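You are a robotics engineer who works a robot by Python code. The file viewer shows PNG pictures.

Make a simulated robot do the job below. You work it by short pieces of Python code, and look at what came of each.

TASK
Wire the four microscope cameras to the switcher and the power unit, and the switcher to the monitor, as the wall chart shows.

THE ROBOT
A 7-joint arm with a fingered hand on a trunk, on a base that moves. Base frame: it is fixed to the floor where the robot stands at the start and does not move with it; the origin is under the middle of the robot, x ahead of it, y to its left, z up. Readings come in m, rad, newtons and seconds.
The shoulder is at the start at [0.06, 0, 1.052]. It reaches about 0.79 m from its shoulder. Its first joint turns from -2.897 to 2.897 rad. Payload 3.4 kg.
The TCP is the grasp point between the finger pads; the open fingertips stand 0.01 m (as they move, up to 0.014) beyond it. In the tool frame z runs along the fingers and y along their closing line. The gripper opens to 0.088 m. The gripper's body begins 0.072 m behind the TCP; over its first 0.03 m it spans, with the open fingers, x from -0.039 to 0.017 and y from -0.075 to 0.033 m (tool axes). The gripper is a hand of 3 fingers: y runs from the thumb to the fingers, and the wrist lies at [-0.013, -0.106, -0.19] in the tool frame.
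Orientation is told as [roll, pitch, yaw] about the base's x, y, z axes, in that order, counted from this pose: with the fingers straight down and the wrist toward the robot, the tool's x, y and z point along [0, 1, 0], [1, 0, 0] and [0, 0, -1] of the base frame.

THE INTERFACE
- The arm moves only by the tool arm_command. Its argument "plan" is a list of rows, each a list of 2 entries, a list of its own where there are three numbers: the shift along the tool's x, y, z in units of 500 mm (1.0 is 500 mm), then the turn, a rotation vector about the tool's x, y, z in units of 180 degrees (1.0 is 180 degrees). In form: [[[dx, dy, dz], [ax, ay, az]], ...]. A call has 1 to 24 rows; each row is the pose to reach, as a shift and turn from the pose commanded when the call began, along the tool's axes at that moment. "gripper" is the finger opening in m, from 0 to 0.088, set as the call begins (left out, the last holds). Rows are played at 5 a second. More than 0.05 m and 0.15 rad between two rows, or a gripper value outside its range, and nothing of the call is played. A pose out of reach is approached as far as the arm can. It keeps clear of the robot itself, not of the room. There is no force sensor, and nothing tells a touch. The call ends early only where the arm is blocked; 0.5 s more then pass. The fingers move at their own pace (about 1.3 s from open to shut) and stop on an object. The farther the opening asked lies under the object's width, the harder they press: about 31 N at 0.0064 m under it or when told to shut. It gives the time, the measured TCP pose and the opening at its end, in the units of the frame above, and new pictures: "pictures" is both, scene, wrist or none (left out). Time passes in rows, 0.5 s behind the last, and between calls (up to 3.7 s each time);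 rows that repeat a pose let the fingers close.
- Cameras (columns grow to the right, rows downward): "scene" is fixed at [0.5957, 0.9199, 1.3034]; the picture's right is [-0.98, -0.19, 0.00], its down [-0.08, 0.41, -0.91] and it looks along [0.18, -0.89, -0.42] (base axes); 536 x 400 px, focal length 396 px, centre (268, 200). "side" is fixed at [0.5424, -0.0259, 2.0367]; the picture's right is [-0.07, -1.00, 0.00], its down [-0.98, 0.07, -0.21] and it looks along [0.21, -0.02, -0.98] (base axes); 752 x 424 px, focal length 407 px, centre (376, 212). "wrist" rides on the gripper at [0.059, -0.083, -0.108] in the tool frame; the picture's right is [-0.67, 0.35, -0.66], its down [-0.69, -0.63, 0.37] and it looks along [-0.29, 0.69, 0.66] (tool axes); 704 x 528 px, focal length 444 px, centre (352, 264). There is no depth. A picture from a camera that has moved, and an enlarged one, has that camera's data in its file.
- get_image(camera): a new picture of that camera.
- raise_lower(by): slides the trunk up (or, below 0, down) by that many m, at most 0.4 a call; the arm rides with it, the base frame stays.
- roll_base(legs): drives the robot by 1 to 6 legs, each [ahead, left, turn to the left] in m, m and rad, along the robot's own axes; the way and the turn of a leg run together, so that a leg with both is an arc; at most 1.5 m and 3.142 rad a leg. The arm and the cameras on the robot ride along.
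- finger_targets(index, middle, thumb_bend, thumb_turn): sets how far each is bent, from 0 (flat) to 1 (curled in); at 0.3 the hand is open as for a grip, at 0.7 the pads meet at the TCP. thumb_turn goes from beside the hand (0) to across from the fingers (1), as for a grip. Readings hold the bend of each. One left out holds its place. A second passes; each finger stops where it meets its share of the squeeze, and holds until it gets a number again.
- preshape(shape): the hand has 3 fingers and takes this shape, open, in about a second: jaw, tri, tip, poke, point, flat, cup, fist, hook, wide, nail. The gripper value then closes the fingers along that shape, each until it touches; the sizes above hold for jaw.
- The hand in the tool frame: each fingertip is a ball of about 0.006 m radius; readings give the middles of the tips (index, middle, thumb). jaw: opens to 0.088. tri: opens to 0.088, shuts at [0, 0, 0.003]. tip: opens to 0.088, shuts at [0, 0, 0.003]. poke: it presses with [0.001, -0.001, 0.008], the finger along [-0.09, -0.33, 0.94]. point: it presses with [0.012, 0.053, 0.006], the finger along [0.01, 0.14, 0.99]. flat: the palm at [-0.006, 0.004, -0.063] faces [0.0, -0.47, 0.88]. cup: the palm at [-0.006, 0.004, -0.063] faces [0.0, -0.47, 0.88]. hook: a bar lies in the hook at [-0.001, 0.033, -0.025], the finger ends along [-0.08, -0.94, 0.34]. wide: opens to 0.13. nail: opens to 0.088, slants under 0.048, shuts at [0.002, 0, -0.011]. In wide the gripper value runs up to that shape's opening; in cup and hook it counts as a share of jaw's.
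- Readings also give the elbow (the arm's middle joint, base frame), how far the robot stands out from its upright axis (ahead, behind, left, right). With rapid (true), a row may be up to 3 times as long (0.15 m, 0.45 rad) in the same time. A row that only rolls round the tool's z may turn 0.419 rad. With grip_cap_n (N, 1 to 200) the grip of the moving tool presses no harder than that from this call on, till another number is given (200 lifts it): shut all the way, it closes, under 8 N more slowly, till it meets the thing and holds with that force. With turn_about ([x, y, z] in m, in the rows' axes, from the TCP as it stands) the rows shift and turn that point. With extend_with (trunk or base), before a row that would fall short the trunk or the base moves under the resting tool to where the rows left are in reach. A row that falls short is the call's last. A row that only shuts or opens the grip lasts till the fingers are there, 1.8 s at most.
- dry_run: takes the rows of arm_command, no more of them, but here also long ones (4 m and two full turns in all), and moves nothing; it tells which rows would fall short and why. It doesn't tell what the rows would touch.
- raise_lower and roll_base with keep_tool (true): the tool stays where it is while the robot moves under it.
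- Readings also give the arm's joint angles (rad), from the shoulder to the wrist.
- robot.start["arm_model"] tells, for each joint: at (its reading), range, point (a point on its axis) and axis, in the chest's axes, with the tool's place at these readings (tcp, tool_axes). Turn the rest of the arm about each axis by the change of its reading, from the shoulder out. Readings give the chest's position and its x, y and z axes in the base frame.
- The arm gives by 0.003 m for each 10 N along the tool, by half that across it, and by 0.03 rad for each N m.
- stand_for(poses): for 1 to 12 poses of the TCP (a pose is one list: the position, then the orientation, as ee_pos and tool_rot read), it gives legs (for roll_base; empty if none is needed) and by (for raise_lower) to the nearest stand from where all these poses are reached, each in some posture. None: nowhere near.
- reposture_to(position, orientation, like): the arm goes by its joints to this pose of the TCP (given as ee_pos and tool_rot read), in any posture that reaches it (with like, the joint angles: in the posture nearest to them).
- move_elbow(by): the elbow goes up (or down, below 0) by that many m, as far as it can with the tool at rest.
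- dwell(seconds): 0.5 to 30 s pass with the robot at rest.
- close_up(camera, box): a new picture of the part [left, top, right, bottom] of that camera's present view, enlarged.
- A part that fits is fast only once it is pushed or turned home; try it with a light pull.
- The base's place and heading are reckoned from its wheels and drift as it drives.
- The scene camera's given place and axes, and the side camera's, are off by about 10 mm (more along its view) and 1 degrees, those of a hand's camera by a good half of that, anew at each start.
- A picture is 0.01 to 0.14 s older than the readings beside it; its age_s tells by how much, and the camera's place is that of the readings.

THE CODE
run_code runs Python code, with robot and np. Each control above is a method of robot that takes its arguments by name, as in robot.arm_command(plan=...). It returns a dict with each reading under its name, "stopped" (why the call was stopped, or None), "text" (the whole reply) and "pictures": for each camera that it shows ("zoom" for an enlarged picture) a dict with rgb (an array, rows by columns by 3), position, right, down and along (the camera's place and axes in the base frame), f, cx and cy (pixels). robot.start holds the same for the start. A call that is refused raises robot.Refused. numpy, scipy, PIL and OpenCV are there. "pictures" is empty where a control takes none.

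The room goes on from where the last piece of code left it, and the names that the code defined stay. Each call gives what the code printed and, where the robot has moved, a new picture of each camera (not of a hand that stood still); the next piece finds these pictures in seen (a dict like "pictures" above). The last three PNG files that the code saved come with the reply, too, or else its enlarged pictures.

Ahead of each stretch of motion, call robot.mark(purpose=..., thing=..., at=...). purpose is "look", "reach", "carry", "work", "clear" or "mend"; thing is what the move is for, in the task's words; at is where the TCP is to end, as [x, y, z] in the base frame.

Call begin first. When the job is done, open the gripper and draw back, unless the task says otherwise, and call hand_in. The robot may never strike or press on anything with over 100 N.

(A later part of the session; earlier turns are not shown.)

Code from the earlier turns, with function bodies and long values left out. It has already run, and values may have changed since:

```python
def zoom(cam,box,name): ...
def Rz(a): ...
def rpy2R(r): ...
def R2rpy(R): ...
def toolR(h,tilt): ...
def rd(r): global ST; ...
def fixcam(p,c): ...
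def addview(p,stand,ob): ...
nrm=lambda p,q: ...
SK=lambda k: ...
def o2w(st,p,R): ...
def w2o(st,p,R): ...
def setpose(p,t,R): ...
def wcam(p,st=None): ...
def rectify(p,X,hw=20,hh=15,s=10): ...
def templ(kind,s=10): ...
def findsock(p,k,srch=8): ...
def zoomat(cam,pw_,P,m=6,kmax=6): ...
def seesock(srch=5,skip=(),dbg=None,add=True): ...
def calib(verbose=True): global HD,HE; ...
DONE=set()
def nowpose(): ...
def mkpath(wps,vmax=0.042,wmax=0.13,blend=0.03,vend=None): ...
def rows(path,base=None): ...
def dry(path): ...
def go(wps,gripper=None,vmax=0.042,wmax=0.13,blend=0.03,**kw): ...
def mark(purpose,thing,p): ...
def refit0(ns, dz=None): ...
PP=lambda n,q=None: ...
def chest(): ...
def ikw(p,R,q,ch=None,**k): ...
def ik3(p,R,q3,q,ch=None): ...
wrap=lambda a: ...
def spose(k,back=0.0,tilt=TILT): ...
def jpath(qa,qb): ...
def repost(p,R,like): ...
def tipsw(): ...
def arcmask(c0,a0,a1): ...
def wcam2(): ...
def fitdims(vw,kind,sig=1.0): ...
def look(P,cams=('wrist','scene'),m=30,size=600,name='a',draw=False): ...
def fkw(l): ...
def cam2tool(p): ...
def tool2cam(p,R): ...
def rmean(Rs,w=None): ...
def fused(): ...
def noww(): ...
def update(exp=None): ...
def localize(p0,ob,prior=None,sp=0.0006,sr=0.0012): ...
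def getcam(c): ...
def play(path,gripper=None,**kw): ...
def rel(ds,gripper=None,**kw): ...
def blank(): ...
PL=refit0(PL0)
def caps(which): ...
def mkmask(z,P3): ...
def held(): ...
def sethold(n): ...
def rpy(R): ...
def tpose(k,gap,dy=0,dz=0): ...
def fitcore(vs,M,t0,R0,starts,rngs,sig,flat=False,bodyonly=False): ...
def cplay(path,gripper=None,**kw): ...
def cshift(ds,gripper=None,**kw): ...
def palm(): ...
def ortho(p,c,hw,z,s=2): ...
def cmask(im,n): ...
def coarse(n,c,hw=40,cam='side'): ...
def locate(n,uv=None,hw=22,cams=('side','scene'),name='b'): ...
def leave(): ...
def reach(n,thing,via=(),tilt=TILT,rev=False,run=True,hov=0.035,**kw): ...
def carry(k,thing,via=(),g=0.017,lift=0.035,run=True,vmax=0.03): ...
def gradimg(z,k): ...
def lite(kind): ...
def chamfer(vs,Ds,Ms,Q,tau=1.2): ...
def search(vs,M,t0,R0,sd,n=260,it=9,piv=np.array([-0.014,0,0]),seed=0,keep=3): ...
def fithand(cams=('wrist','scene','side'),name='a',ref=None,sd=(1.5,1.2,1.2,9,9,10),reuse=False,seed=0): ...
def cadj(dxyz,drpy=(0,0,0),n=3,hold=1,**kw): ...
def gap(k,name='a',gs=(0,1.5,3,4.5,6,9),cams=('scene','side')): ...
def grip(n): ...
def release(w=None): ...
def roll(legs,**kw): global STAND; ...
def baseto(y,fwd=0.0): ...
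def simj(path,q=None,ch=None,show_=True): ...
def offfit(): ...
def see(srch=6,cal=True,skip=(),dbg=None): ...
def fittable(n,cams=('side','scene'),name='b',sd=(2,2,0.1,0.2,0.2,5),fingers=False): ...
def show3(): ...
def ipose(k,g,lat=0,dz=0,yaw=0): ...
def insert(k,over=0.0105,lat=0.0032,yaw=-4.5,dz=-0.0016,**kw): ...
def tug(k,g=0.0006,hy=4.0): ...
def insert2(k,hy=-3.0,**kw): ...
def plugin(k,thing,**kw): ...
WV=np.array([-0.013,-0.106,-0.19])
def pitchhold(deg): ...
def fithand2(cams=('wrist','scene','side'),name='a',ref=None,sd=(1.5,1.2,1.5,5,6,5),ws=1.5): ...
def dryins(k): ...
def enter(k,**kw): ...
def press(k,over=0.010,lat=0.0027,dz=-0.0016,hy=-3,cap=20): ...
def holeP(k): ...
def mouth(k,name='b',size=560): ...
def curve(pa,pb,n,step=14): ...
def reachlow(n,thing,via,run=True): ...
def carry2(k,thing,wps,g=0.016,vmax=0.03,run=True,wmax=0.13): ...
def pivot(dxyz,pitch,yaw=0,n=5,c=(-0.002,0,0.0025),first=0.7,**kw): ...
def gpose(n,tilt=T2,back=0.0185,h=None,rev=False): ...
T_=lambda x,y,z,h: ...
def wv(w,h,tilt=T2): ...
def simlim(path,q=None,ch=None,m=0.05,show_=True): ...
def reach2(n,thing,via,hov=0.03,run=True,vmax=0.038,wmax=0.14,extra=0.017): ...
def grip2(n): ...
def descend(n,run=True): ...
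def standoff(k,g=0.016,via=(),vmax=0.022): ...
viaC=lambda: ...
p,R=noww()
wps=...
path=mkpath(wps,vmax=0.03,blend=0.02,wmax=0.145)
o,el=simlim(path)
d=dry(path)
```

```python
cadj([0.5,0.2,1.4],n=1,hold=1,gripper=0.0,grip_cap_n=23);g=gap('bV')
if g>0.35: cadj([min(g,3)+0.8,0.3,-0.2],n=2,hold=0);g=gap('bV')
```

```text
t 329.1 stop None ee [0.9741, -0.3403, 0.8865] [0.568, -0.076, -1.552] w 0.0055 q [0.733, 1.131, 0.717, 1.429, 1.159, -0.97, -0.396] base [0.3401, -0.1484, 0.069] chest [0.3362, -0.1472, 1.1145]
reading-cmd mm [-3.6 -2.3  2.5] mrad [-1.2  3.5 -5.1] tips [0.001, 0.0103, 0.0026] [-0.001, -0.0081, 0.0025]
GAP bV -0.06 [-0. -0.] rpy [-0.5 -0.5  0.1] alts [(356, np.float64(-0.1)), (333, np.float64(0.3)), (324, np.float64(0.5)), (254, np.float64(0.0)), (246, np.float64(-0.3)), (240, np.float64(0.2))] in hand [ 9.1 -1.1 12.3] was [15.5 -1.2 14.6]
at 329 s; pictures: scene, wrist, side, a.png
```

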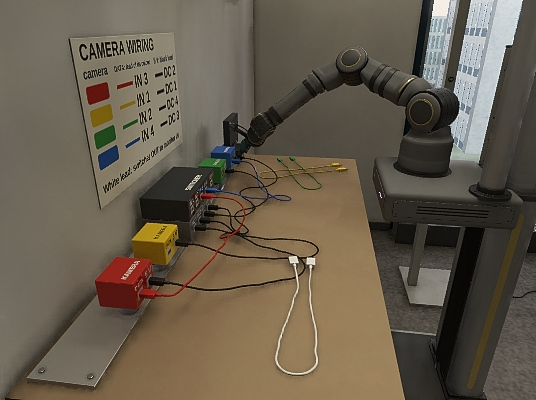

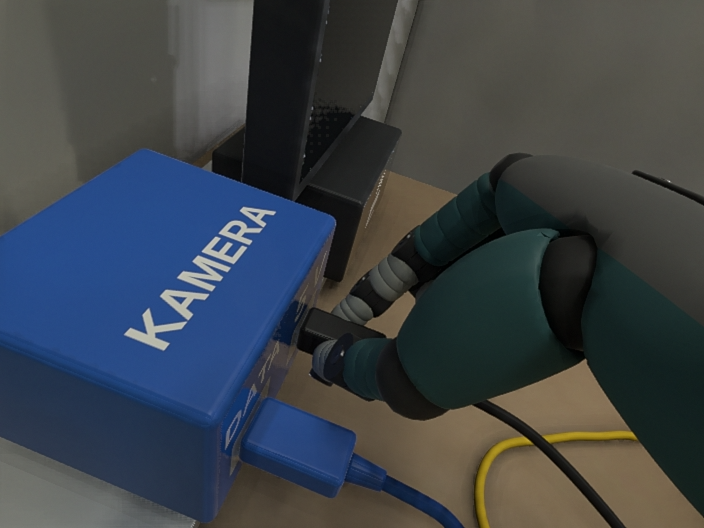

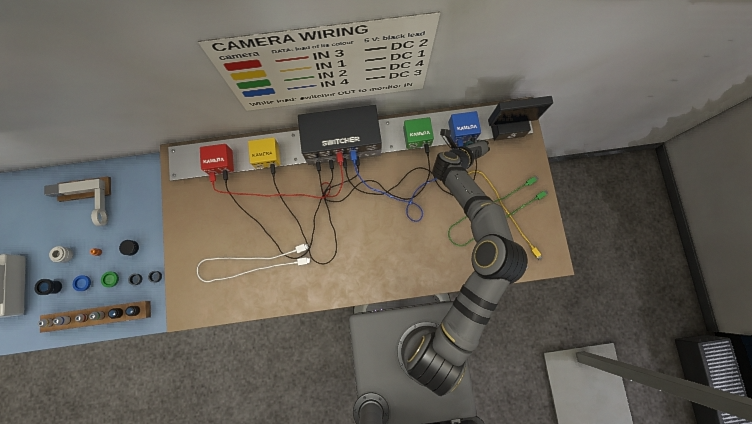

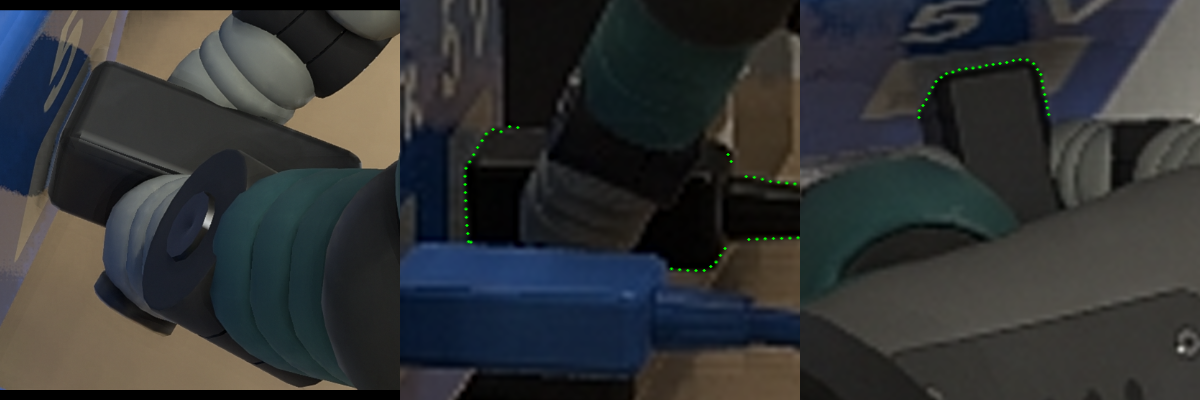

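```python
g=tug('bV',g=-0.003)
if g<0.35: DONE.add('bV')
zoom('side',[430,160,580,290],'d');zoom('scene',[255,148,355,198],'c')
```

```text
t 330.2 stop None ee [0.9707, -0.3406, 0.8847] [0.57, -0.076, -1.426] w 0.0056 q [0.794, 1.086, 0.703, 1.515, 1.072, -0.85, -0.4] base [0.3401, -0.1484, 0.069] chest [0.3376, -0.147, 1.1162]
reading-cmd mm [0.4 0.2 0.3] mrad [-3.3  1.7  0.2] tips [0.0009, 0.0085, 0.0031] [0.0032, -0.0086, 0.002]
GAP bV -0.20 [ 0. -0.] rpy [-0.7  0.2  0.5] alts [(378, np.float64(-0.2)), (372, np.float64(-0.2)), (353, np.float64(0.1)), (331, np.float64(0.4)), (329, np.float64(-0.1)), (258, np.float64(-0.4))] in hand [12.5  0.1 13.2] was [15.5 -1.2 14.6]
at 330 s; pictures: scene, wrist, side, a.png, d.png, c.png
```

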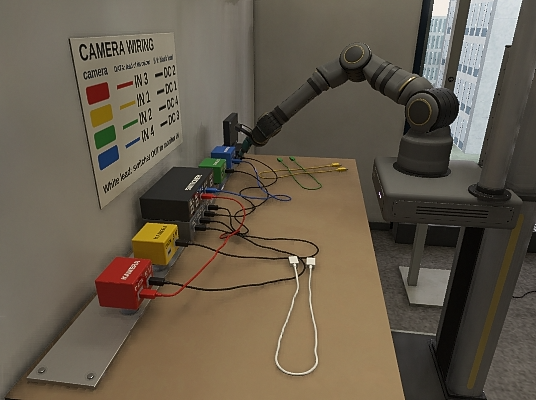

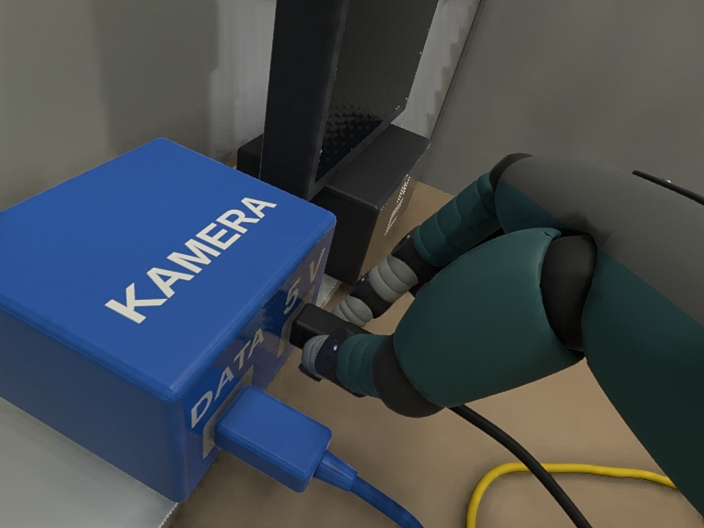

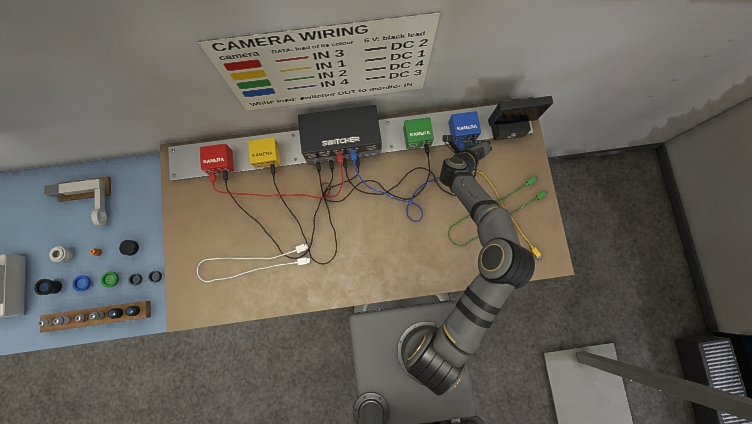

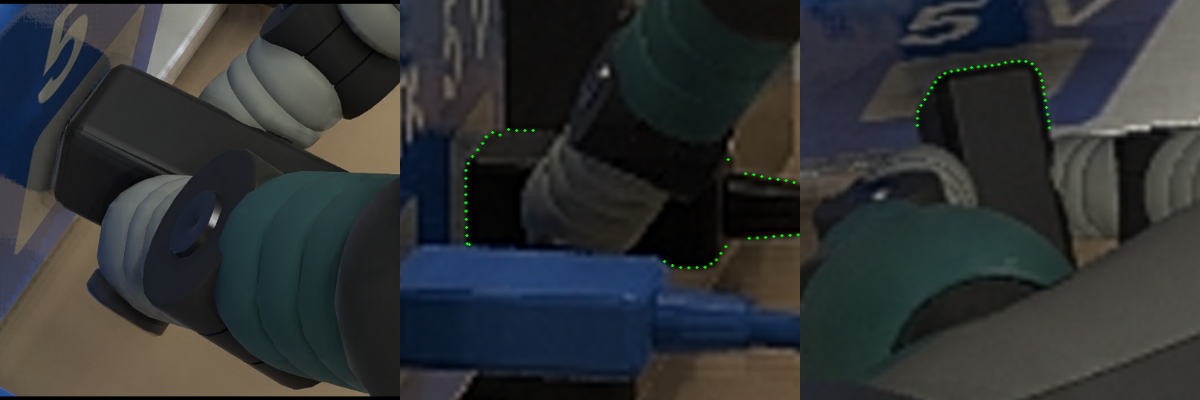

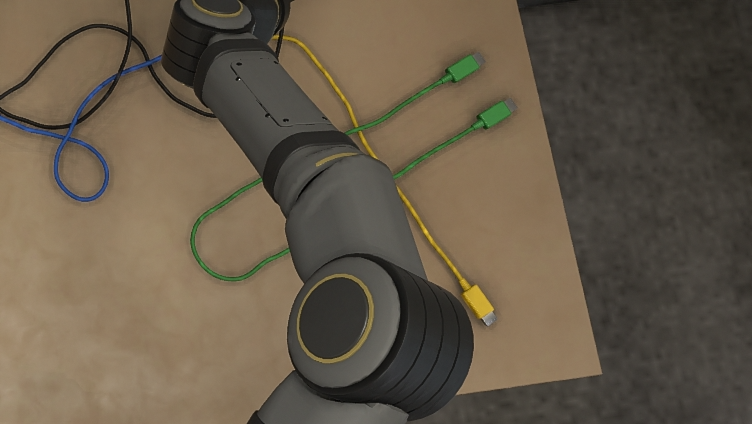

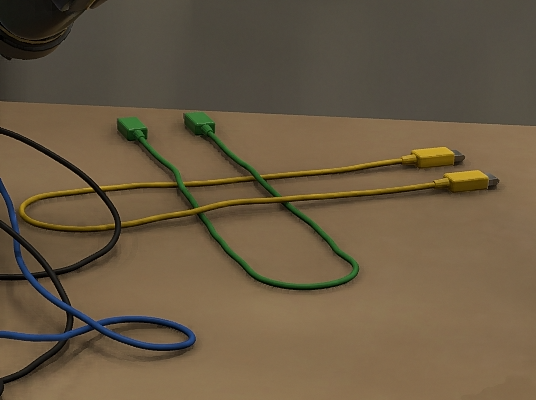

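```python
print(DONE);print(PL['Y1'],PL['Y2'],PL['G1'],PL['G2'])
old=PL['Y1'].copy();fittable('Y1',cams=('scene',),sd=(2,2,0.1,0.2,0.2,2),name='c');print(PL['Y1']-old);PL['Y1']=old
locate('Y2',uv=(535,253),name='b')
n='Y1';pg,Rg=gpose(n);a=PL[n][3];hp=pg+Rz(a)@[-0.004,0,0.022];print((pg+Rg@WV).round(3))
viaY=lambda:[leave(),T_(0.86,-0.40,0.92,-0.6),T_(0.73,-0.45,0.90,-1.6),(hp,Rg)]
path=mkpath(viaY(),vmax=0.04,blend=0.025,wmax=0.147);o,el=simlim(path+[(pg,Rg)]);print(np.c_[o,el,[p for p,R in path+[(pg,Rg)]]][::3].round(2));print(len(path),dry(path)[:30])
```

```text
{'rD', 'bV', 'IN4', 'DC1', 'DC3', 'rV', 'DC4', 'IN3', 'bD', 'DC2', 'gV', 'yV'}
[ 0.5886 -0.4677  0.8239 -2.6549] [ 0.6133 -0.5135  0.8238 -2.6571] [ 0.85   -0.539   0.8231 -1.1208] [ 0.8033 -0.562   0.8231 -1.1244]
scores [(341, [0.0, 0.0, 0.0]), (341, [0.0, 0.0, -0.0]), (324, [0.0, -0.0, 2.0])]
fit dx [ 0.41  0.8   0.01  0.11 -0.06  1.95] sd [0.34 0.48 0.15 0.38 0.3  1.27] med [('scene', 88, 0.16)]
Y1 [ 0.5888 -0.469   0.8236 -2.6208] heading -150.2 [   0.1   -0.1 -153.7]
[ 0.0002 -0.0013 -0.0004  0.034 ]
coarse Y2 0.88 [ 0.6136 -0.5147  0.8234 -2.618 ] -150.0
scores [(881, [0.0, 0.0, -2.0]), (876, [0.0, 0.0, -2.0]), (713, [0.0, 1.0, -0.0])]
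fit dx [-0.06 -0.67  0.14  0.1   0.43 -1.68] sd [0.14 0.09 0.14 0.37 0.56 0.36] med [('side', 138, 0.11), ('scene', 85, 0.23)]
Y2 [ 0.6132 -0.5137  0.8236 -2.6473] heading -151.7 [   0.1    0.4 -155.2]
[ 0.761 -0.494  0.976]
q end [ 1.15  1.4   0.66  1.02  2.33 -1.82  0.88] elbow end [ 0.53 -0.36  1.13] min z 1.135 max err 0.0 max dq 0.09
[[ 0.83  1.03  0.72  1.59  1.07 -0.85 -0.38  0.57 -0.29  1.23  0.95 -0.35  0.9 ]
 [ 0.85  0.97  0.75  1.66  1.26 -1.09 -0.2   0.56 -0.29  1.24  0.9  -0.37  0.91]
 [ 0.85  0.99  0.76  1.59  1.48 -1.33 -0.04  0.57 -0.29  1.24  0.85 -0.4   0.92]
 [ 0.85  1.05  0.74  1.48  1.67 -1.54  0.15  0.57 -0.3   1.22  0.8  -0.42  0.91]
 [ 0.89  1.13  0.72  1.34  1.86 -1.7   0.33  0.57 -0.31  1.21  0.74 -0.45  0.9 ]
 [ 0.95  1.22  0.7   1.19  2.04 -1.81  0.53  0.56 -0.33  1.18  0.69 -0.45  0.88]
 [ 1.06  1.3   0.68  1.09  2.23 -1.85  0.75  0.54 -0.35  1.16  0.64 -0.45  0.86]
 [ 1.16  1.34  0.68  1.05  2.35 -1.85  0.89  0.52 -0.36  1.15  0.61 -0.45  0.85]]
22 every row is in reach
fingerti
at 330 s; pictures: scene, wrist, side, c.png, b.png
```

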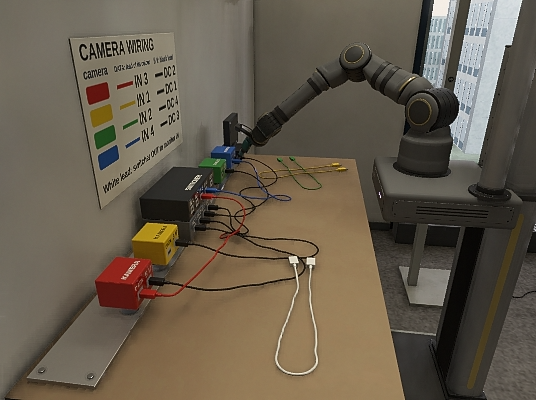

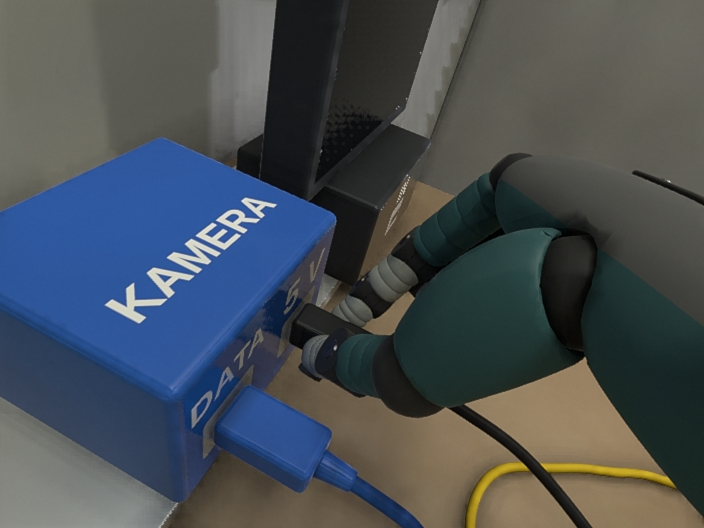

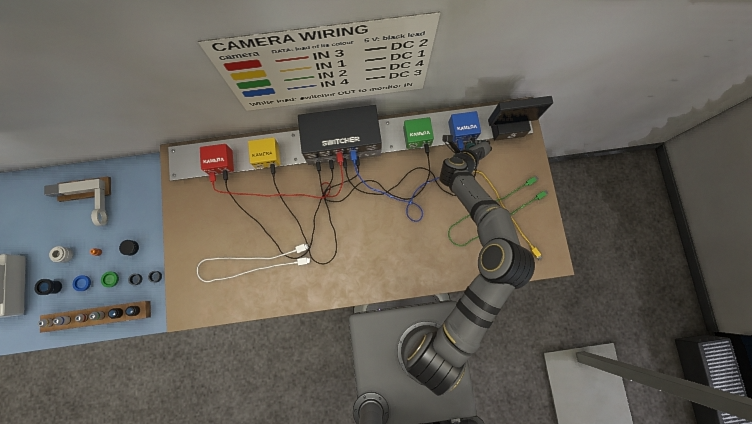

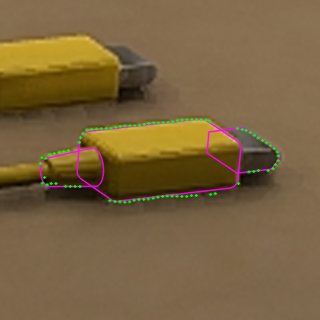

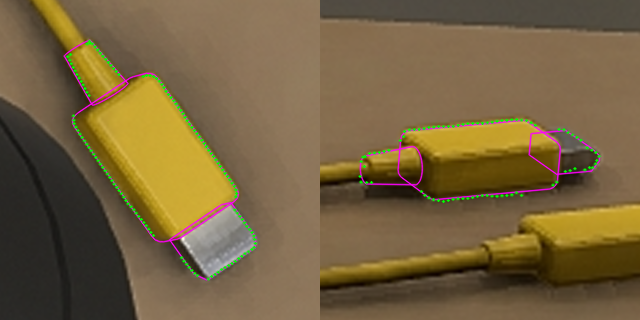

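```python
mark('clear','black lead at the blue camera',leave()[0]);release()
path=mkpath(viaY(),vmax=0.04,blend=0.025,wmax=0.147)
mark('reach','yellow lead, near plug',pg);play(path,gripper=0.028);print(noww()[0]-hp,ST['elbow'])
def hoverfit(n):
    old=PL[n].copy();fittable(n,cams=('wrist',),sd=(3,3,0.1,0.2,0.2,3),fingers=True);c=getcam('wrist')['position'];q=PL[n][:3]
    q=c+(q-c)*(old[2]-c[2])/(q[2]-c[2]);PL[n][:3]=q;print('moved',((PL[n]-old)*[1000,1000,1000,57.3]).round(1));return np.abs(PL[n]-old)[:2].max()
hoverfit(n)
```

```text
t 331.7 stop None ee [0.9728, -0.3426, 0.8858] [0.571, -0.076, -1.425] w 0.0232 q [0.796, 1.086, 0.705, 1.515, 1.072, -0.848, -0.401] base [0.34, -0.1485, 0.069] chest [0.3375, -0.1473, 1.1162]
reading-cmd mm [ 0.9 -0.6  1.4] mrad [-2.1  0.3 -0.3] tips [-0.0004, 0.0166, 0.0031] [0.0, -0.0181, 0.0021]
t 336.6 stop None ee [0.6244, -0.4536, 0.8479] [0.606, 0.005, 2.076] w 0.0277 q [1.168, 1.344, 0.688, 1.063, 2.34, -1.841, 0.897] base [0.34, -0.1485, 0.069] chest [0.3384, -0.1483, 1.1155]
reading-expected mm [ 0.4 -0.1 -2.5] mrad [-2.9 -6.4  3.9]
[ 0.0004 -0.0001 -0.0025] [0.5335, -0.363, 1.1484]
scores [(648, [0.0, 0.0, 0.0]), (627, [0.0, 1.0, -0.0]), (537, [0.0, 4.0, -1.0])]
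fit dx [ 1.13  0.46  0.39  2.25  1.28 -0.19] sd [0.07 0.18 0.32 1.03 0.74 0.41] med [('wrist', 182, 0.06)]
Y1 [ 0.5878 -0.4685  0.8236 -2.6577] heading -152.3 [   2.3    1.3 -155.8]
moved [-0.6 -1.   0.  -0.2]
at 337 s; pictures: scene, wrist, side, b.png
```

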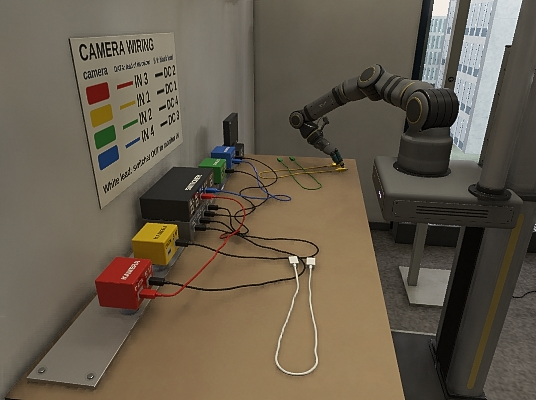

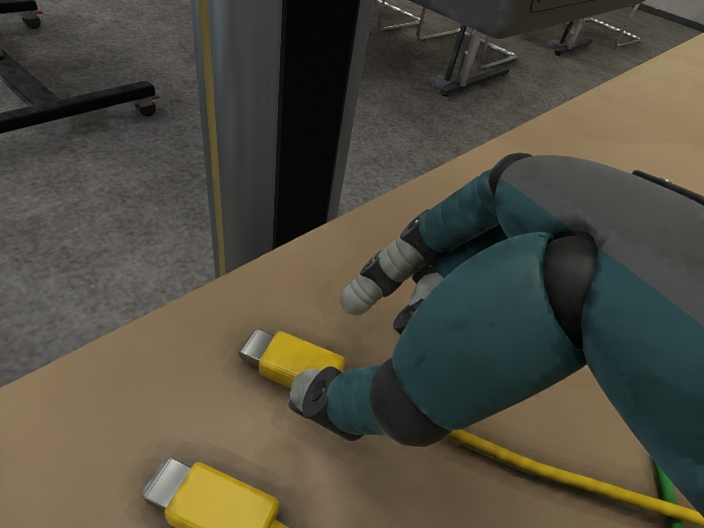

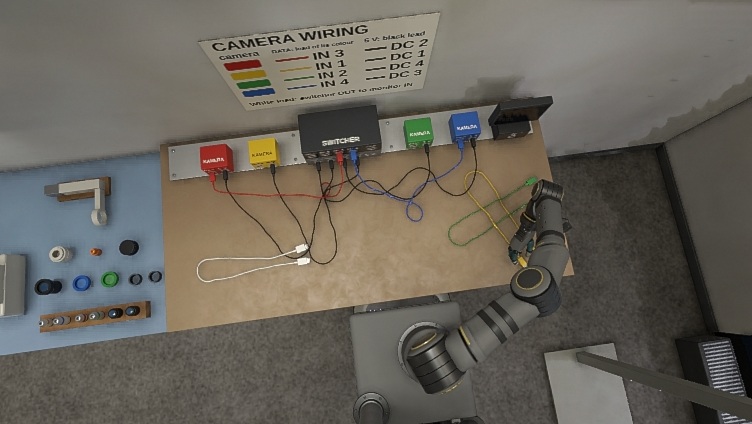

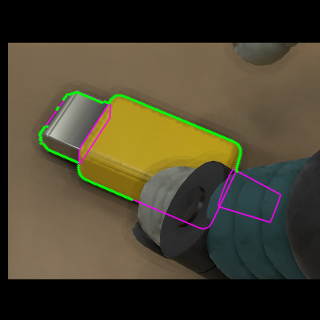

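```python
descend(n);grip2(n);p,R=noww()
wps=[(p+[0.0,0.003,0.018],R),T_(0.612,-0.40,0.868,-2.6),T_(0.62,-0.25,0.875,-2.45),T_(0.635,-0.08,0.885,-2.1)]
path=mkpath(wps,vmax=0.03,blend=0.02,wmax=0.14);o,el=simlim(path);print(o[::4].round(2));d=dry(path);print(len(path),d[:60])
if d.startswith('every') and ST['width']>0.004:
    mark('carry','yellow lead to IN 1',tpose('IN1',0)[0]);play(path);zoom('side',[350,130,570,290],'d');zoom('scene',[210,140,370,260],'c')
```

```text
t 337.5 stop None ee [0.619, -0.4576, 0.8307] [0.614, -0.005, 2.063] w 0.0281 q [1.157, 1.398, 0.668, 1.012, 2.33, -1.834, 0.881] base [0.34, -0.1485, 0.069] chest [0.3384, -0.1481, 1.1156]
reading-expected mm [-0.1 -0.5  2.4] mrad [ 3.6  4.3 -3.7]
off [-0.1 -0.6  2.4]
t 338.8 stop None ee [0.6191, -0.4581, 0.8304] [0.614, -0.006, 2.066] w 0.0114 q [1.157, 1.398, 0.667, 1.011, 2.33, -1.834, 0.881] base [0.34, -0.1485, 0.069] chest [0.3384, -0.1483, 1.1155]
reading-expected mm [ 0.  -0.5 -0.2] mrad [0.  0.2 1.2]
tips [[0.0, 0.0099, 0.0029], [-0.0076, -0.003, -0.0417], [0.0017, -0.0128, 0.0015]] [12.8 -1.  16.9]
q end [ 0.56  1.19  1.01  1.74  2.54 -1.61  1.57] elbow end [ 0.62 -0.24  1.19] min z 1.145 max err 0.0 max dq 0.14
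[[ 1.17  1.35  0.68  1.06  2.34 -1.84  0.9 ]
 [ 1.17  1.15  0.79  1.56  2.43 -1.7   1.16]
 [ 1.    1.11  0.9   1.79  2.51 -1.59  1.39]
 [ 0.66  1.17  0.99  1.78  2.54 -1.59  1.54]]
15 every row is in reach
fingertips at the last pose, as now be
t 342.5 stop None ee [0.6444, -0.077, 0.8825] [0.615, 0.001, 2.621] w 0.0107 q [0.565, 1.201, 1.011, 1.735, 2.541, -1.609, 1.578] base [0.34, -0.1485, 0.069] chest [0.3382, -0.1473, 1.114]
reading-expected mm [ 0.9  2.1 -2.9] mrad [-3.1  1.4 -6.7]
at 343 s; pictures: scene, wrist, side, d.png, c.png
```

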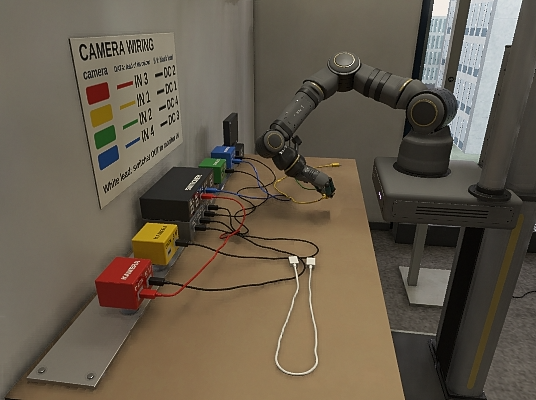

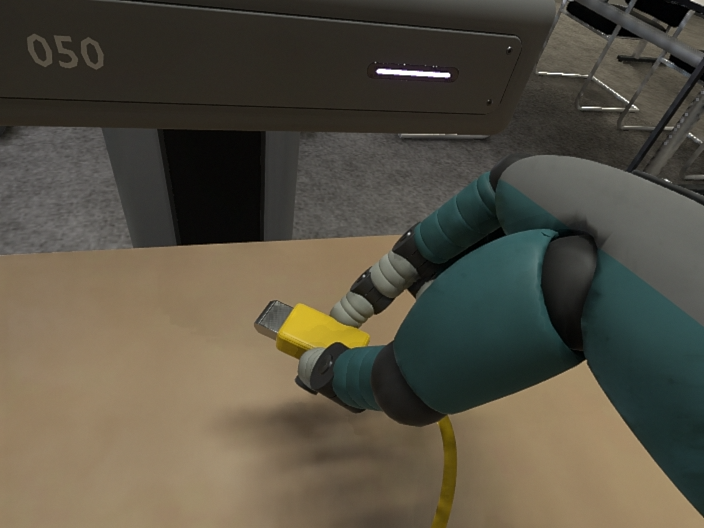

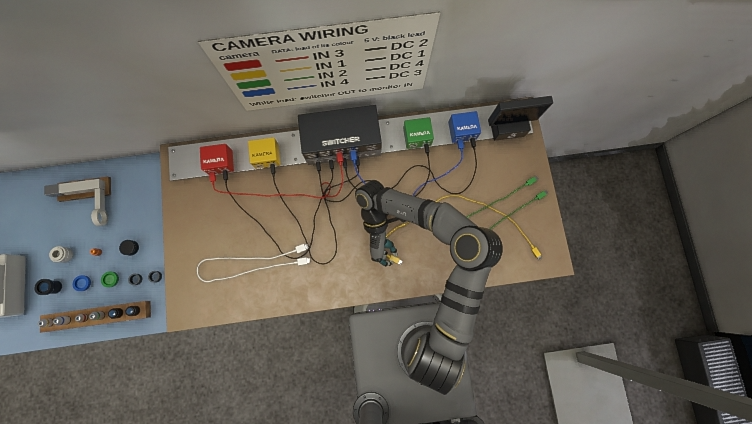

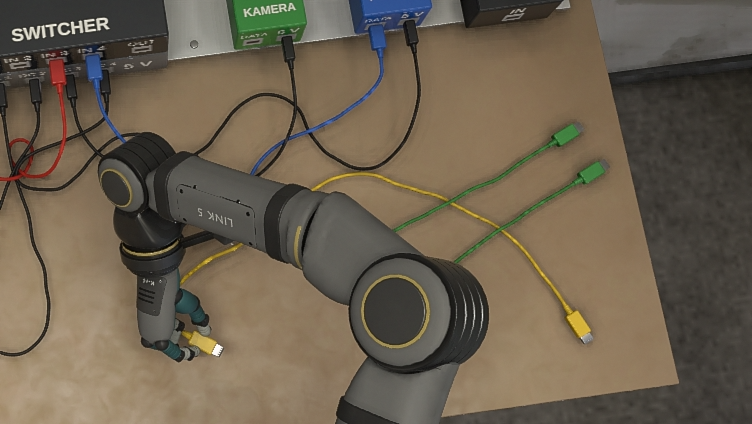

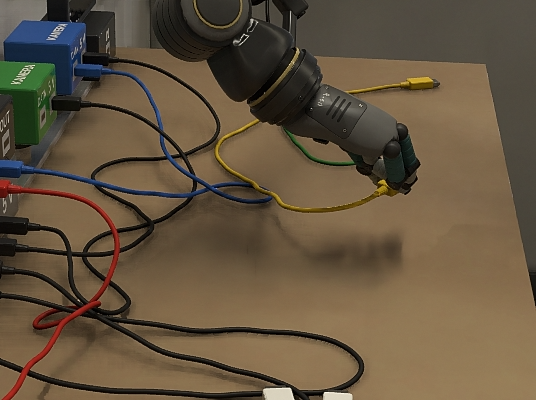

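```python
r=roll(baseto(-0.125,0.04));print(noww()[0],r['stopped'])
wps=[T_(0.725,0.02,0.905,-1.3),T_(0.775,0.085,0.912,-0.55),T_(0.835,0.122,0.915,0.04)]
path=mkpath(wps,vmax=0.028,blend=0.02,wmax=0.14);o,el=simlim(path);print(o[::4].round(2));d=dry(path);print(len(path),d[:60])
if d.startswith('every'):
    play(path);zoom('side',[290,130,570,290],'d');zoom('scene',[190,140,370,275],'c');see(12);see();fithand2(sd=(1.5,1.5,1.5,8,12,10))
```

```text
t 344.2 stop None ee [0.7027, -0.0547, 0.8835] [0.613, 0.002, 2.627] w 0.0107 q [0.564, 1.201, 1.009, 1.737, 2.538, -1.609, 1.573] base [0.395, -0.1253, 0.066] chest [0.3955, -0.1257, 1.1154]
[ 0.6943 -0.0571  0.883 ] None
q end [-0.12  1.13  1.    1.66  1.53 -1.73  0.27] elbow end [ 0.68 -0.05  1.21] min z 1.183 max err 0.0 max dq 0.11
[[ 0.52  1.21  1.01  1.71  2.52 -1.64  1.56]
 [ 0.19  1.24  1.05  1.59  2.35 -1.84  1.34]
 [-0.05  1.24  1.05  1.51  2.09 -1.96  1.  ]
 [-0.16  1.19  1.03  1.56  1.78 -1.9   0.58]
 [-0.12  1.13  1.    1.66  1.53 -1.73  0.27]]
17 every row is in reach
fingertips at the last pose, as now be
t 348.3 stop None ee [0.8409, 0.1279, 0.9151] [0.607, -0.001, -1.515] w 0.0125 q [-0.271, 0.958, 0.768, 1.667, 1.726, -1.55, 0.262] base [0.3949, -0.1253, 0.066] chest [0.3953, -0.1231, 1.1153]
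reading-expected mm [-0.9  1.5 -0.1] mrad [-1.9  4.2  3.1]
IN1(-1.7,-2.7|0.96,1.11) IN2(-2.5,-2.7|0.97,1.12) OUT(-5.2,-2.8|0.96,1.11) gD(-8.0,-3.2|0.96,1.12)
OFF [-11.   -4.3 -15.7] chi2 1/8
loc d [-0.    1.14 -1.53 -1.48  0.51  3.07] chi2 10.2/8
IN1(-0.1,-0.4|0.94,1.15) IN2(-0.1,-0.4|0.95,1.17) OUT(-0.1,-0.3|0.95,1.15) gD(-0.1,-0.2|0.95,1.17)
OFF [-10.9  -4.3 -15.7] chi2 2/16
loc d [-0.   -0.01 -0.    0.08  0.    0.01] chi2 0.0/8
scores [(642, [2.0, -4.0, 0.0]), (639, [2.0, -4.0, 0.0])]
fit dx [ 0.02  0.09 -0.11  1.71 -3.28 -0.17] sd [0.13 0.24 0.35 0.92 0.61 0.41] med [('wrist', 165, 0.03)]
scores [1258, 1252, 1251] hand shift [ 0.08 -0.42 -0.2 ] med [('wrist', 166, 0.02), ('scene', 88, 0.07), ('side', 61, 0.22)]
in hand [14.1 -1.2 14.3] plug rpy [ 2.5 -3.8 -0.7]
at 352 s; pictures: scene, wrist, side, d.png, c.png, a.png
```

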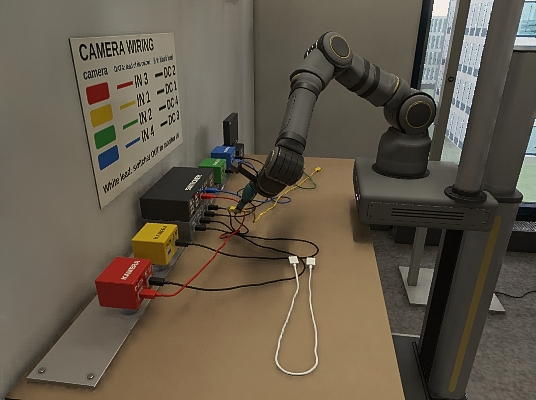

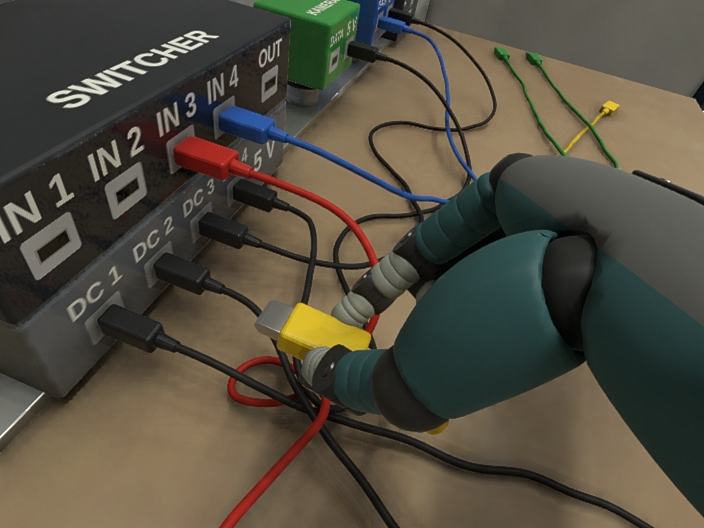

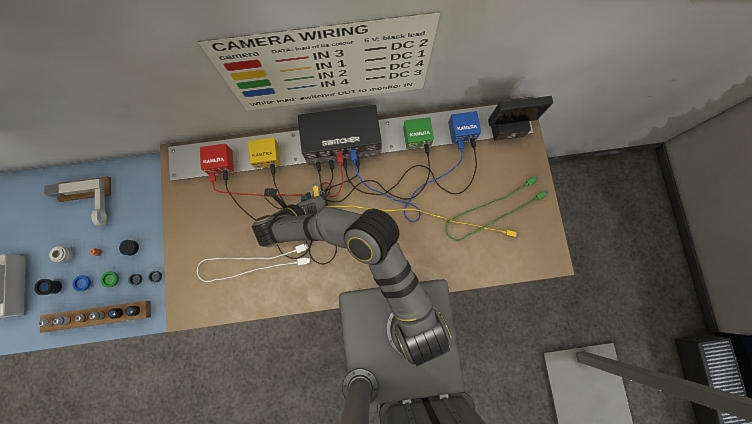

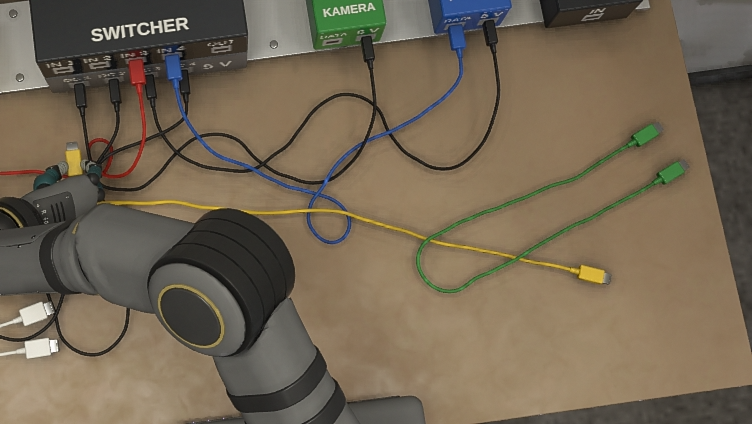

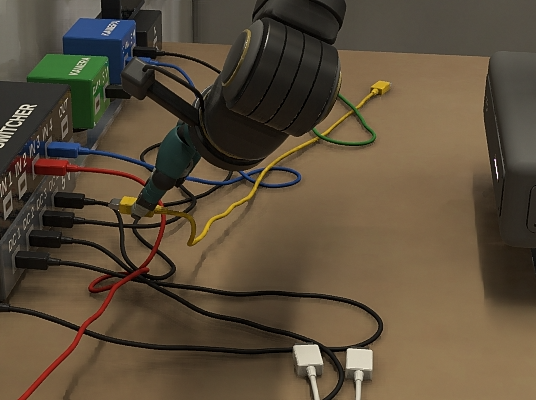

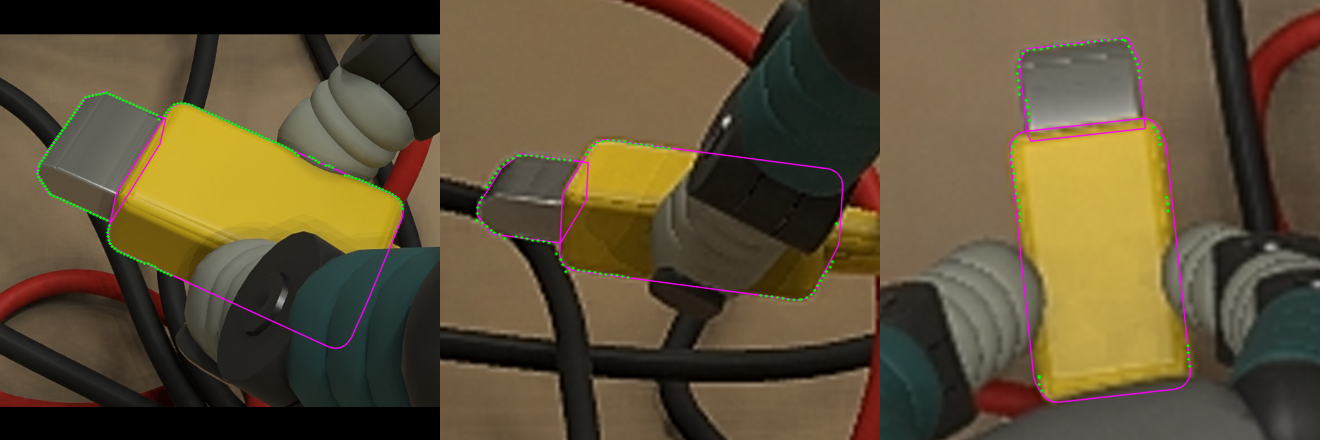

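```python
standoff('IN1')
```

```text
q end [-0.31  1.13  0.7   1.26  1.68 -1.55 -0.07] elbow end [ 0.67 -0.01  1.2 ] min z 1.203 max err 0.0 max dq 0.1
6 every row is in reach
fingerti every row is in reach
fingertips at the last pose, as now be
t 353.4 stop None ee [0.9184, 0.134, 0.9103] [0.54, -0.043, -1.507] w 0.0126 q [-0.309, 1.121, 0.696, 1.269, 1.693, -1.552, -0.061] base [0.3949, -0.1253, 0.066] chest [0.3954, -0.1231, 1.1153]
reading-expected mm [-0.9 -0.9  1.6] mrad [ 4.1  1.2 -8. ]
IN1(1.6,2.0|0.92,1.22) IN2(2.2,2.0|0.91,1.14)
OFF [-10.7  -4.2 -15.5] chi2 3/20
loc d [ 0.53  1.03 -0.29 -0.37  0.01  0.91] chi2 3.0/4
scores [(519, [-1.0, 3.0, 1.0]), (512, [-2.0, 3.0, 1.0])]
fit dx [-0.07  0.04 -0.49 -1.9   3.99 -0.06] sd [0.14 0.29 0.39 0.99 0.63 0.47] med [('wrist', 159, 0.04)]
scores [1012, 1002, 1002] hand shift [-0.   -0.46 -0.38] med [('wrist', 158, 0.03), ('scene', 91, 0.14), ('side', 40, 0.14)]
in hand [13.2 -1.1 15.8] plug rpy [-2.3  2.5  0.7]
front rel socket (in,left,up) mm [-16.2   -0.59  -0.91] tip [-6.91 -0.47 -1.31]
at 354 s; pictures: scene, wrist, side, a.png
```

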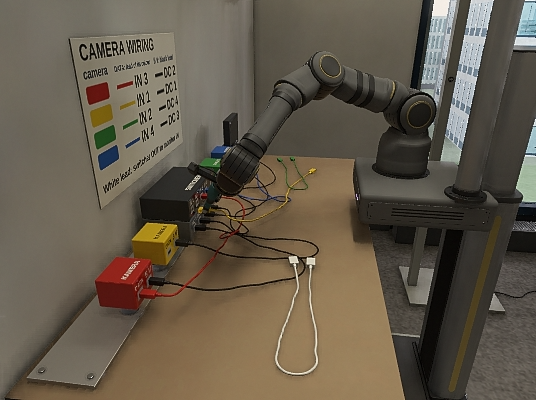

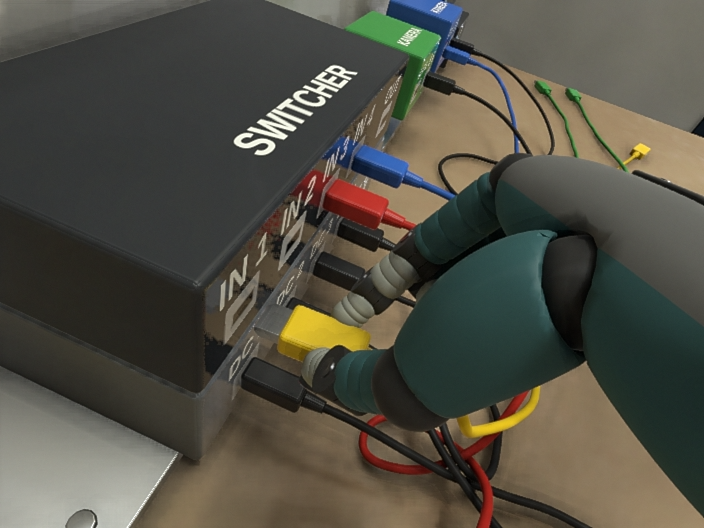

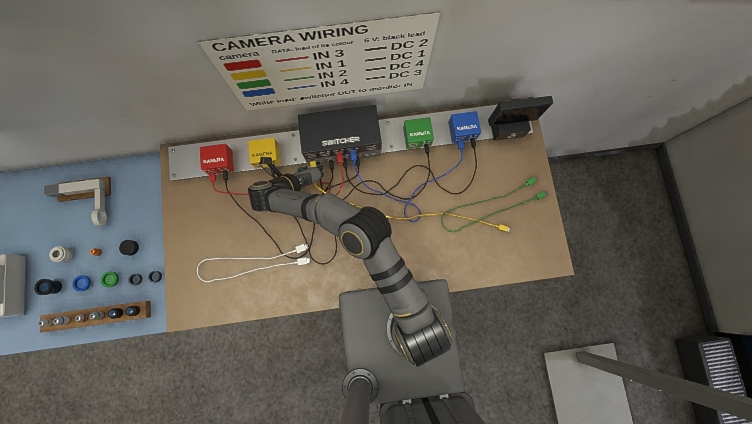

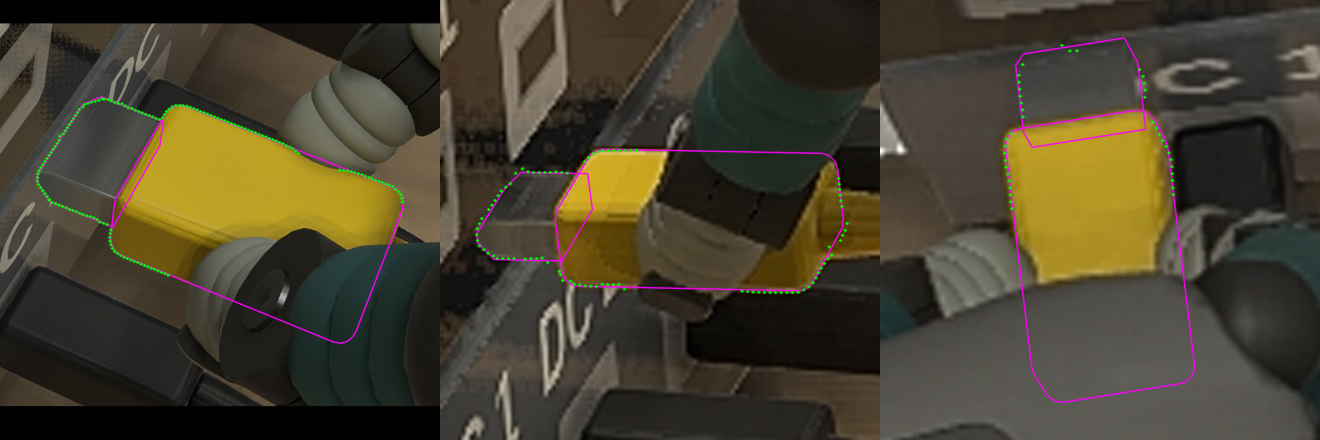

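```python
mark('work','yellow lead into IN 1',tpose('IN1',0)[0])
g=enter('IN1')
if g<8.0: press('IN1',dz=-0.002,over=0.0105,cap=21)
else: mouth('IN1')
```

```text
t 356.1 stop None ee [0.9275, 0.1347, 0.9098] [0.583, -0.005, -1.52] w 0.0106 q [-0.304, 1.124, 0.691, 1.26, 1.674, -1.517, -0.023] base [0.3949, -0.1253, 0.066] chest [0.3948, -0.1233, 1.1153]
reading-cmd mm [-2.9 -1.   0.3] mrad [-2.7 -1.2  2. ] tips [0.0025, 0.0115, 0.0039] [0.0004, -0.012, 0.002]
GAP IN1 6.76 [0.4 0.1] rpy [-1.   0.1  0.5] alts [(587, np.float64(6.8)), (576, np.float64(6.8)), (545, np.float64(6.7)), (527, np.float64(6.7)), (421, np.float64(6.8)), (414, np.float64(6.7))] in hand [13.5 -2.4 16.3] was [13.2 -1.1 15.8]
t 357.9 stop None ee [0.9373, 0.1383, 0.9097] [0.587, -0.007, -1.546] w 0.0102 q [-0.335, 1.178, 0.679, 1.14, 1.679, -1.538, -0.063] base [0.3948, -0.1253, 0.066] chest [0.3934, -0.125, 1.1159]
reading-cmd mm [-6.5 -1.5  2.5] mrad [-4.1 -4.5 -1.8] tips [0.0002, 0.0119, 0.0038] [-0.002, -0.0097, 0.0011]
GAP IN1 -0.04 [0.6 0.4] rpy [ 3.4 -1.7  1.3] alts [(559, np.float64(-0.0)), (543, np.float64(0.1)), (533, np.float64(-0.0)), (521, np.float64(0.2)), (467, np.float64(0.5)), (421, np.float64(0.1))] in hand [ 9.7 -0.7 13.7] was [13.2 -1.1 15.8]
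t 359.4 stop None ee [0.935, 0.1358, 0.9102] [0.585, -0.007, -1.418] w 0.0097 q [-0.274, 1.087, 0.686, 1.333, 1.628, -1.442, -0.054] base [0.3951, -0.1253, 0.066] chest [0.3977, -0.1233, 1.1143]
reading-cmd mm [ 1.2 -0.1  0.5] mrad [-3.4 -3.7  5.4] tips [-0.0001, 0.0113, 0.0029] [0.0033, -0.0113, 0.0025]
GAP IN1 0.04 [0.4 0.3] rpy [ 4.5  0.3 -0.1] alts [(599, np.float64(0.0)), (513, np.float64(0.1)), (440, np.float64(-0.2)), (381, np.float64(-0.0)), (320, np.float64(0.2)), (299, np.float64(1.4))] in hand [12.4 -0.  15.7] was [13.2 -1.1 15.8]
DONE IN1
at 359 s; pictures: scene, wrist, side, a.png
```

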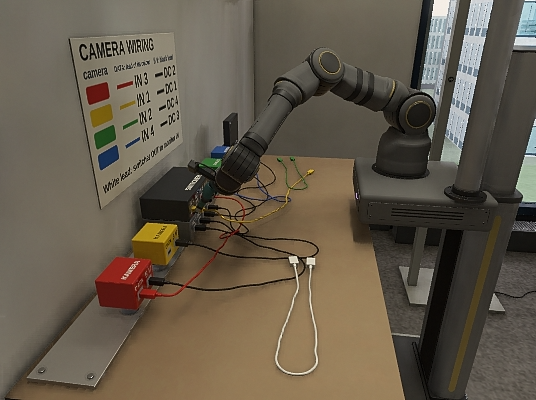

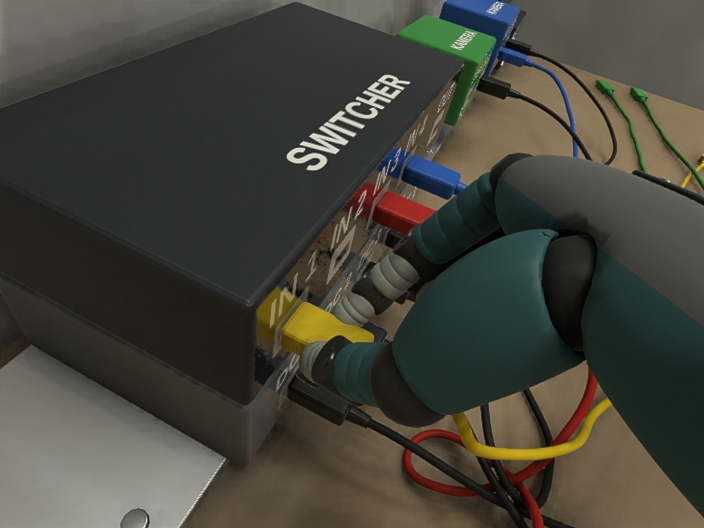

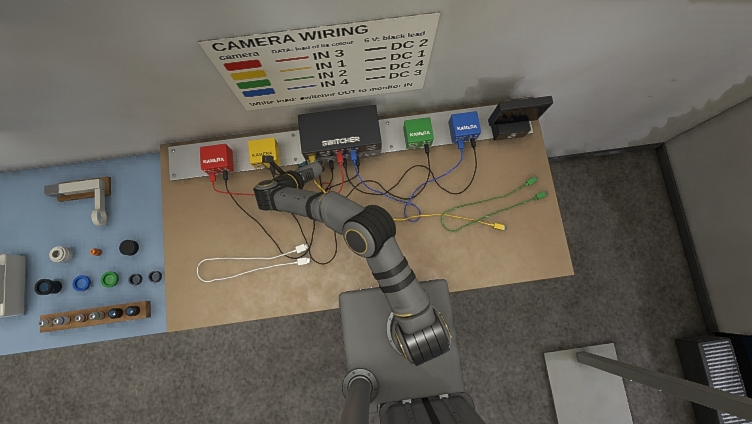

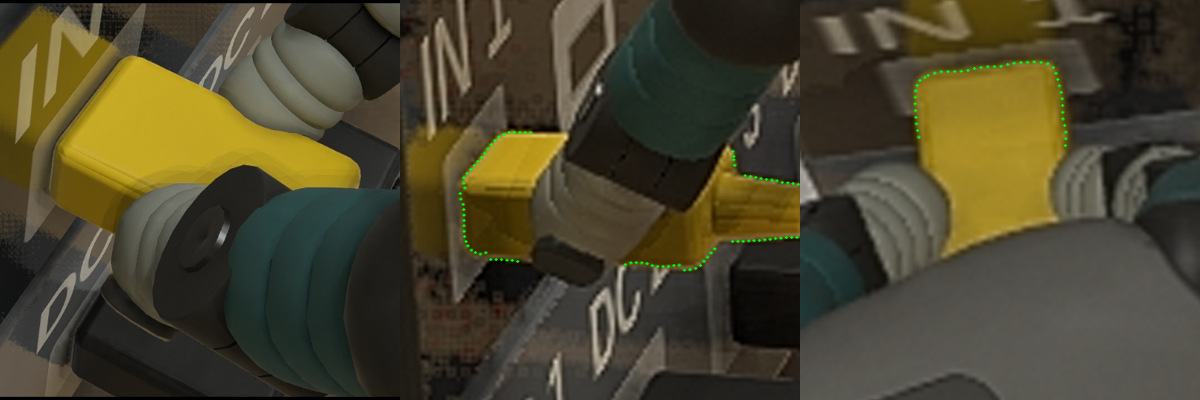

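```python
locate('G1',uv=(531,181),name='b');locate('G2',uv=(540,196),name='c');zoom('side',[400,160,560,260],'d')
n='G1';pg,Rg=gpose(n);a=PL[n][3];hp=pg+Rz(a)@[-0.004,0,0.022];print((pg+Rg@WV).round(3))
viaG=lambda:[leave(),T_(0.865,0.06,0.955,-0.1),T_(0.82,-0.25,0.94,-0.7),T_(0.83,-0.46,0.895,-1.05),(hp,Rg)]
path=mkpath(viaG(),vmax=0.044,blend=0.03,wmax=0.147);o,el=simlim(path+[(pg,Rg)]);print(np.c_[o,el,[p for p,R in path+[(pg,Rg)]]][::3].round(2));print(len(path),dry(path)[:30])
```

```text
coarse G1 0.93 [ 0.8509 -0.5395  0.8234 -1.0996] -63.0
scores [(578, [0.0, -0.0, -1.0]), (576, [0.0, 0.0, -1.0]), (421, [0.0, 0.0, -0.0])]
fit dx [-1.08  0.18  0.11  0.09 -0.04 -0.62] sd [0.17 0.07 0.22 0.36 0.28 0.26] med [('side', 125, 0.11), ('scene', 41, 0.26)]
G1 [ 0.8504 -0.5385  0.8237 -1.1104] heading -63.6 [  0.1  -0.  -67.2]
coarse G2 0.92 [ 0.8018 -0.5628  0.8234 -1.2566] -72.0
scores [(630, [0.0, -0.0, 1.0]), (629, [0.0, -0.0, 1.0]), (533, [0.0, 0.0, 0.0])]
fit dx [-1.52  0.03  0.06  0.06 -0.02  0.87] sd [0.15 0.06 0.17 0.32 0.28 0.26] med [('side', 142, 0.13), ('scene', 38, 0.18)]
G2 [ 0.8016 -0.5612  0.8236 -1.2415] heading -71.1 [  0.1  -0.  -74.7]
[ 0.882 -0.367  0.976]
q end [ 0.73  1.25  0.27  1.12  1.83 -1.18 -0.04] elbow end [ 0.65 -0.27  1.17] min z 1.166 max err 0.0 max dq 0.18
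[[-0.26  1.03  0.71  1.41  1.65 -1.46 -0.03  0.66 -0.03  1.23  0.91  0.13  0.92]
 [-0.04  0.78  0.76  1.78  1.84 -1.51  0.23  0.64 -0.08  1.28  0.86  0.03  0.95]
 [ 0.22  0.63  0.7   2.01  1.89 -1.39  0.31  0.62 -0.13  1.31  0.84 -0.1   0.95]
 [ 0.46  0.56  0.58  2.07  1.89 -1.27  0.29  0.6  -0.17  1.32  0.82 -0.23  0.94]
 [ 0.62  0.71  0.42  1.86  1.83 -1.2   0.2   0.62 -0.21  1.29  0.83 -0.36  0.92]
 [ 0.73  1.02  0.31  1.41  1.84 -1.19  0.03  0.64 -0.26  1.22  0.83 -0.48  0.88]
 [ 0.73  1.25  0.27  1.12  1.83 -1.18 -0.04  0.65 -0.27  1.17  0.84 -0.52  0.83]]
18 every row is in reach
fingerti
at 359 s; pictures: scene, wrist, side, b.png, c.png, d.png
```

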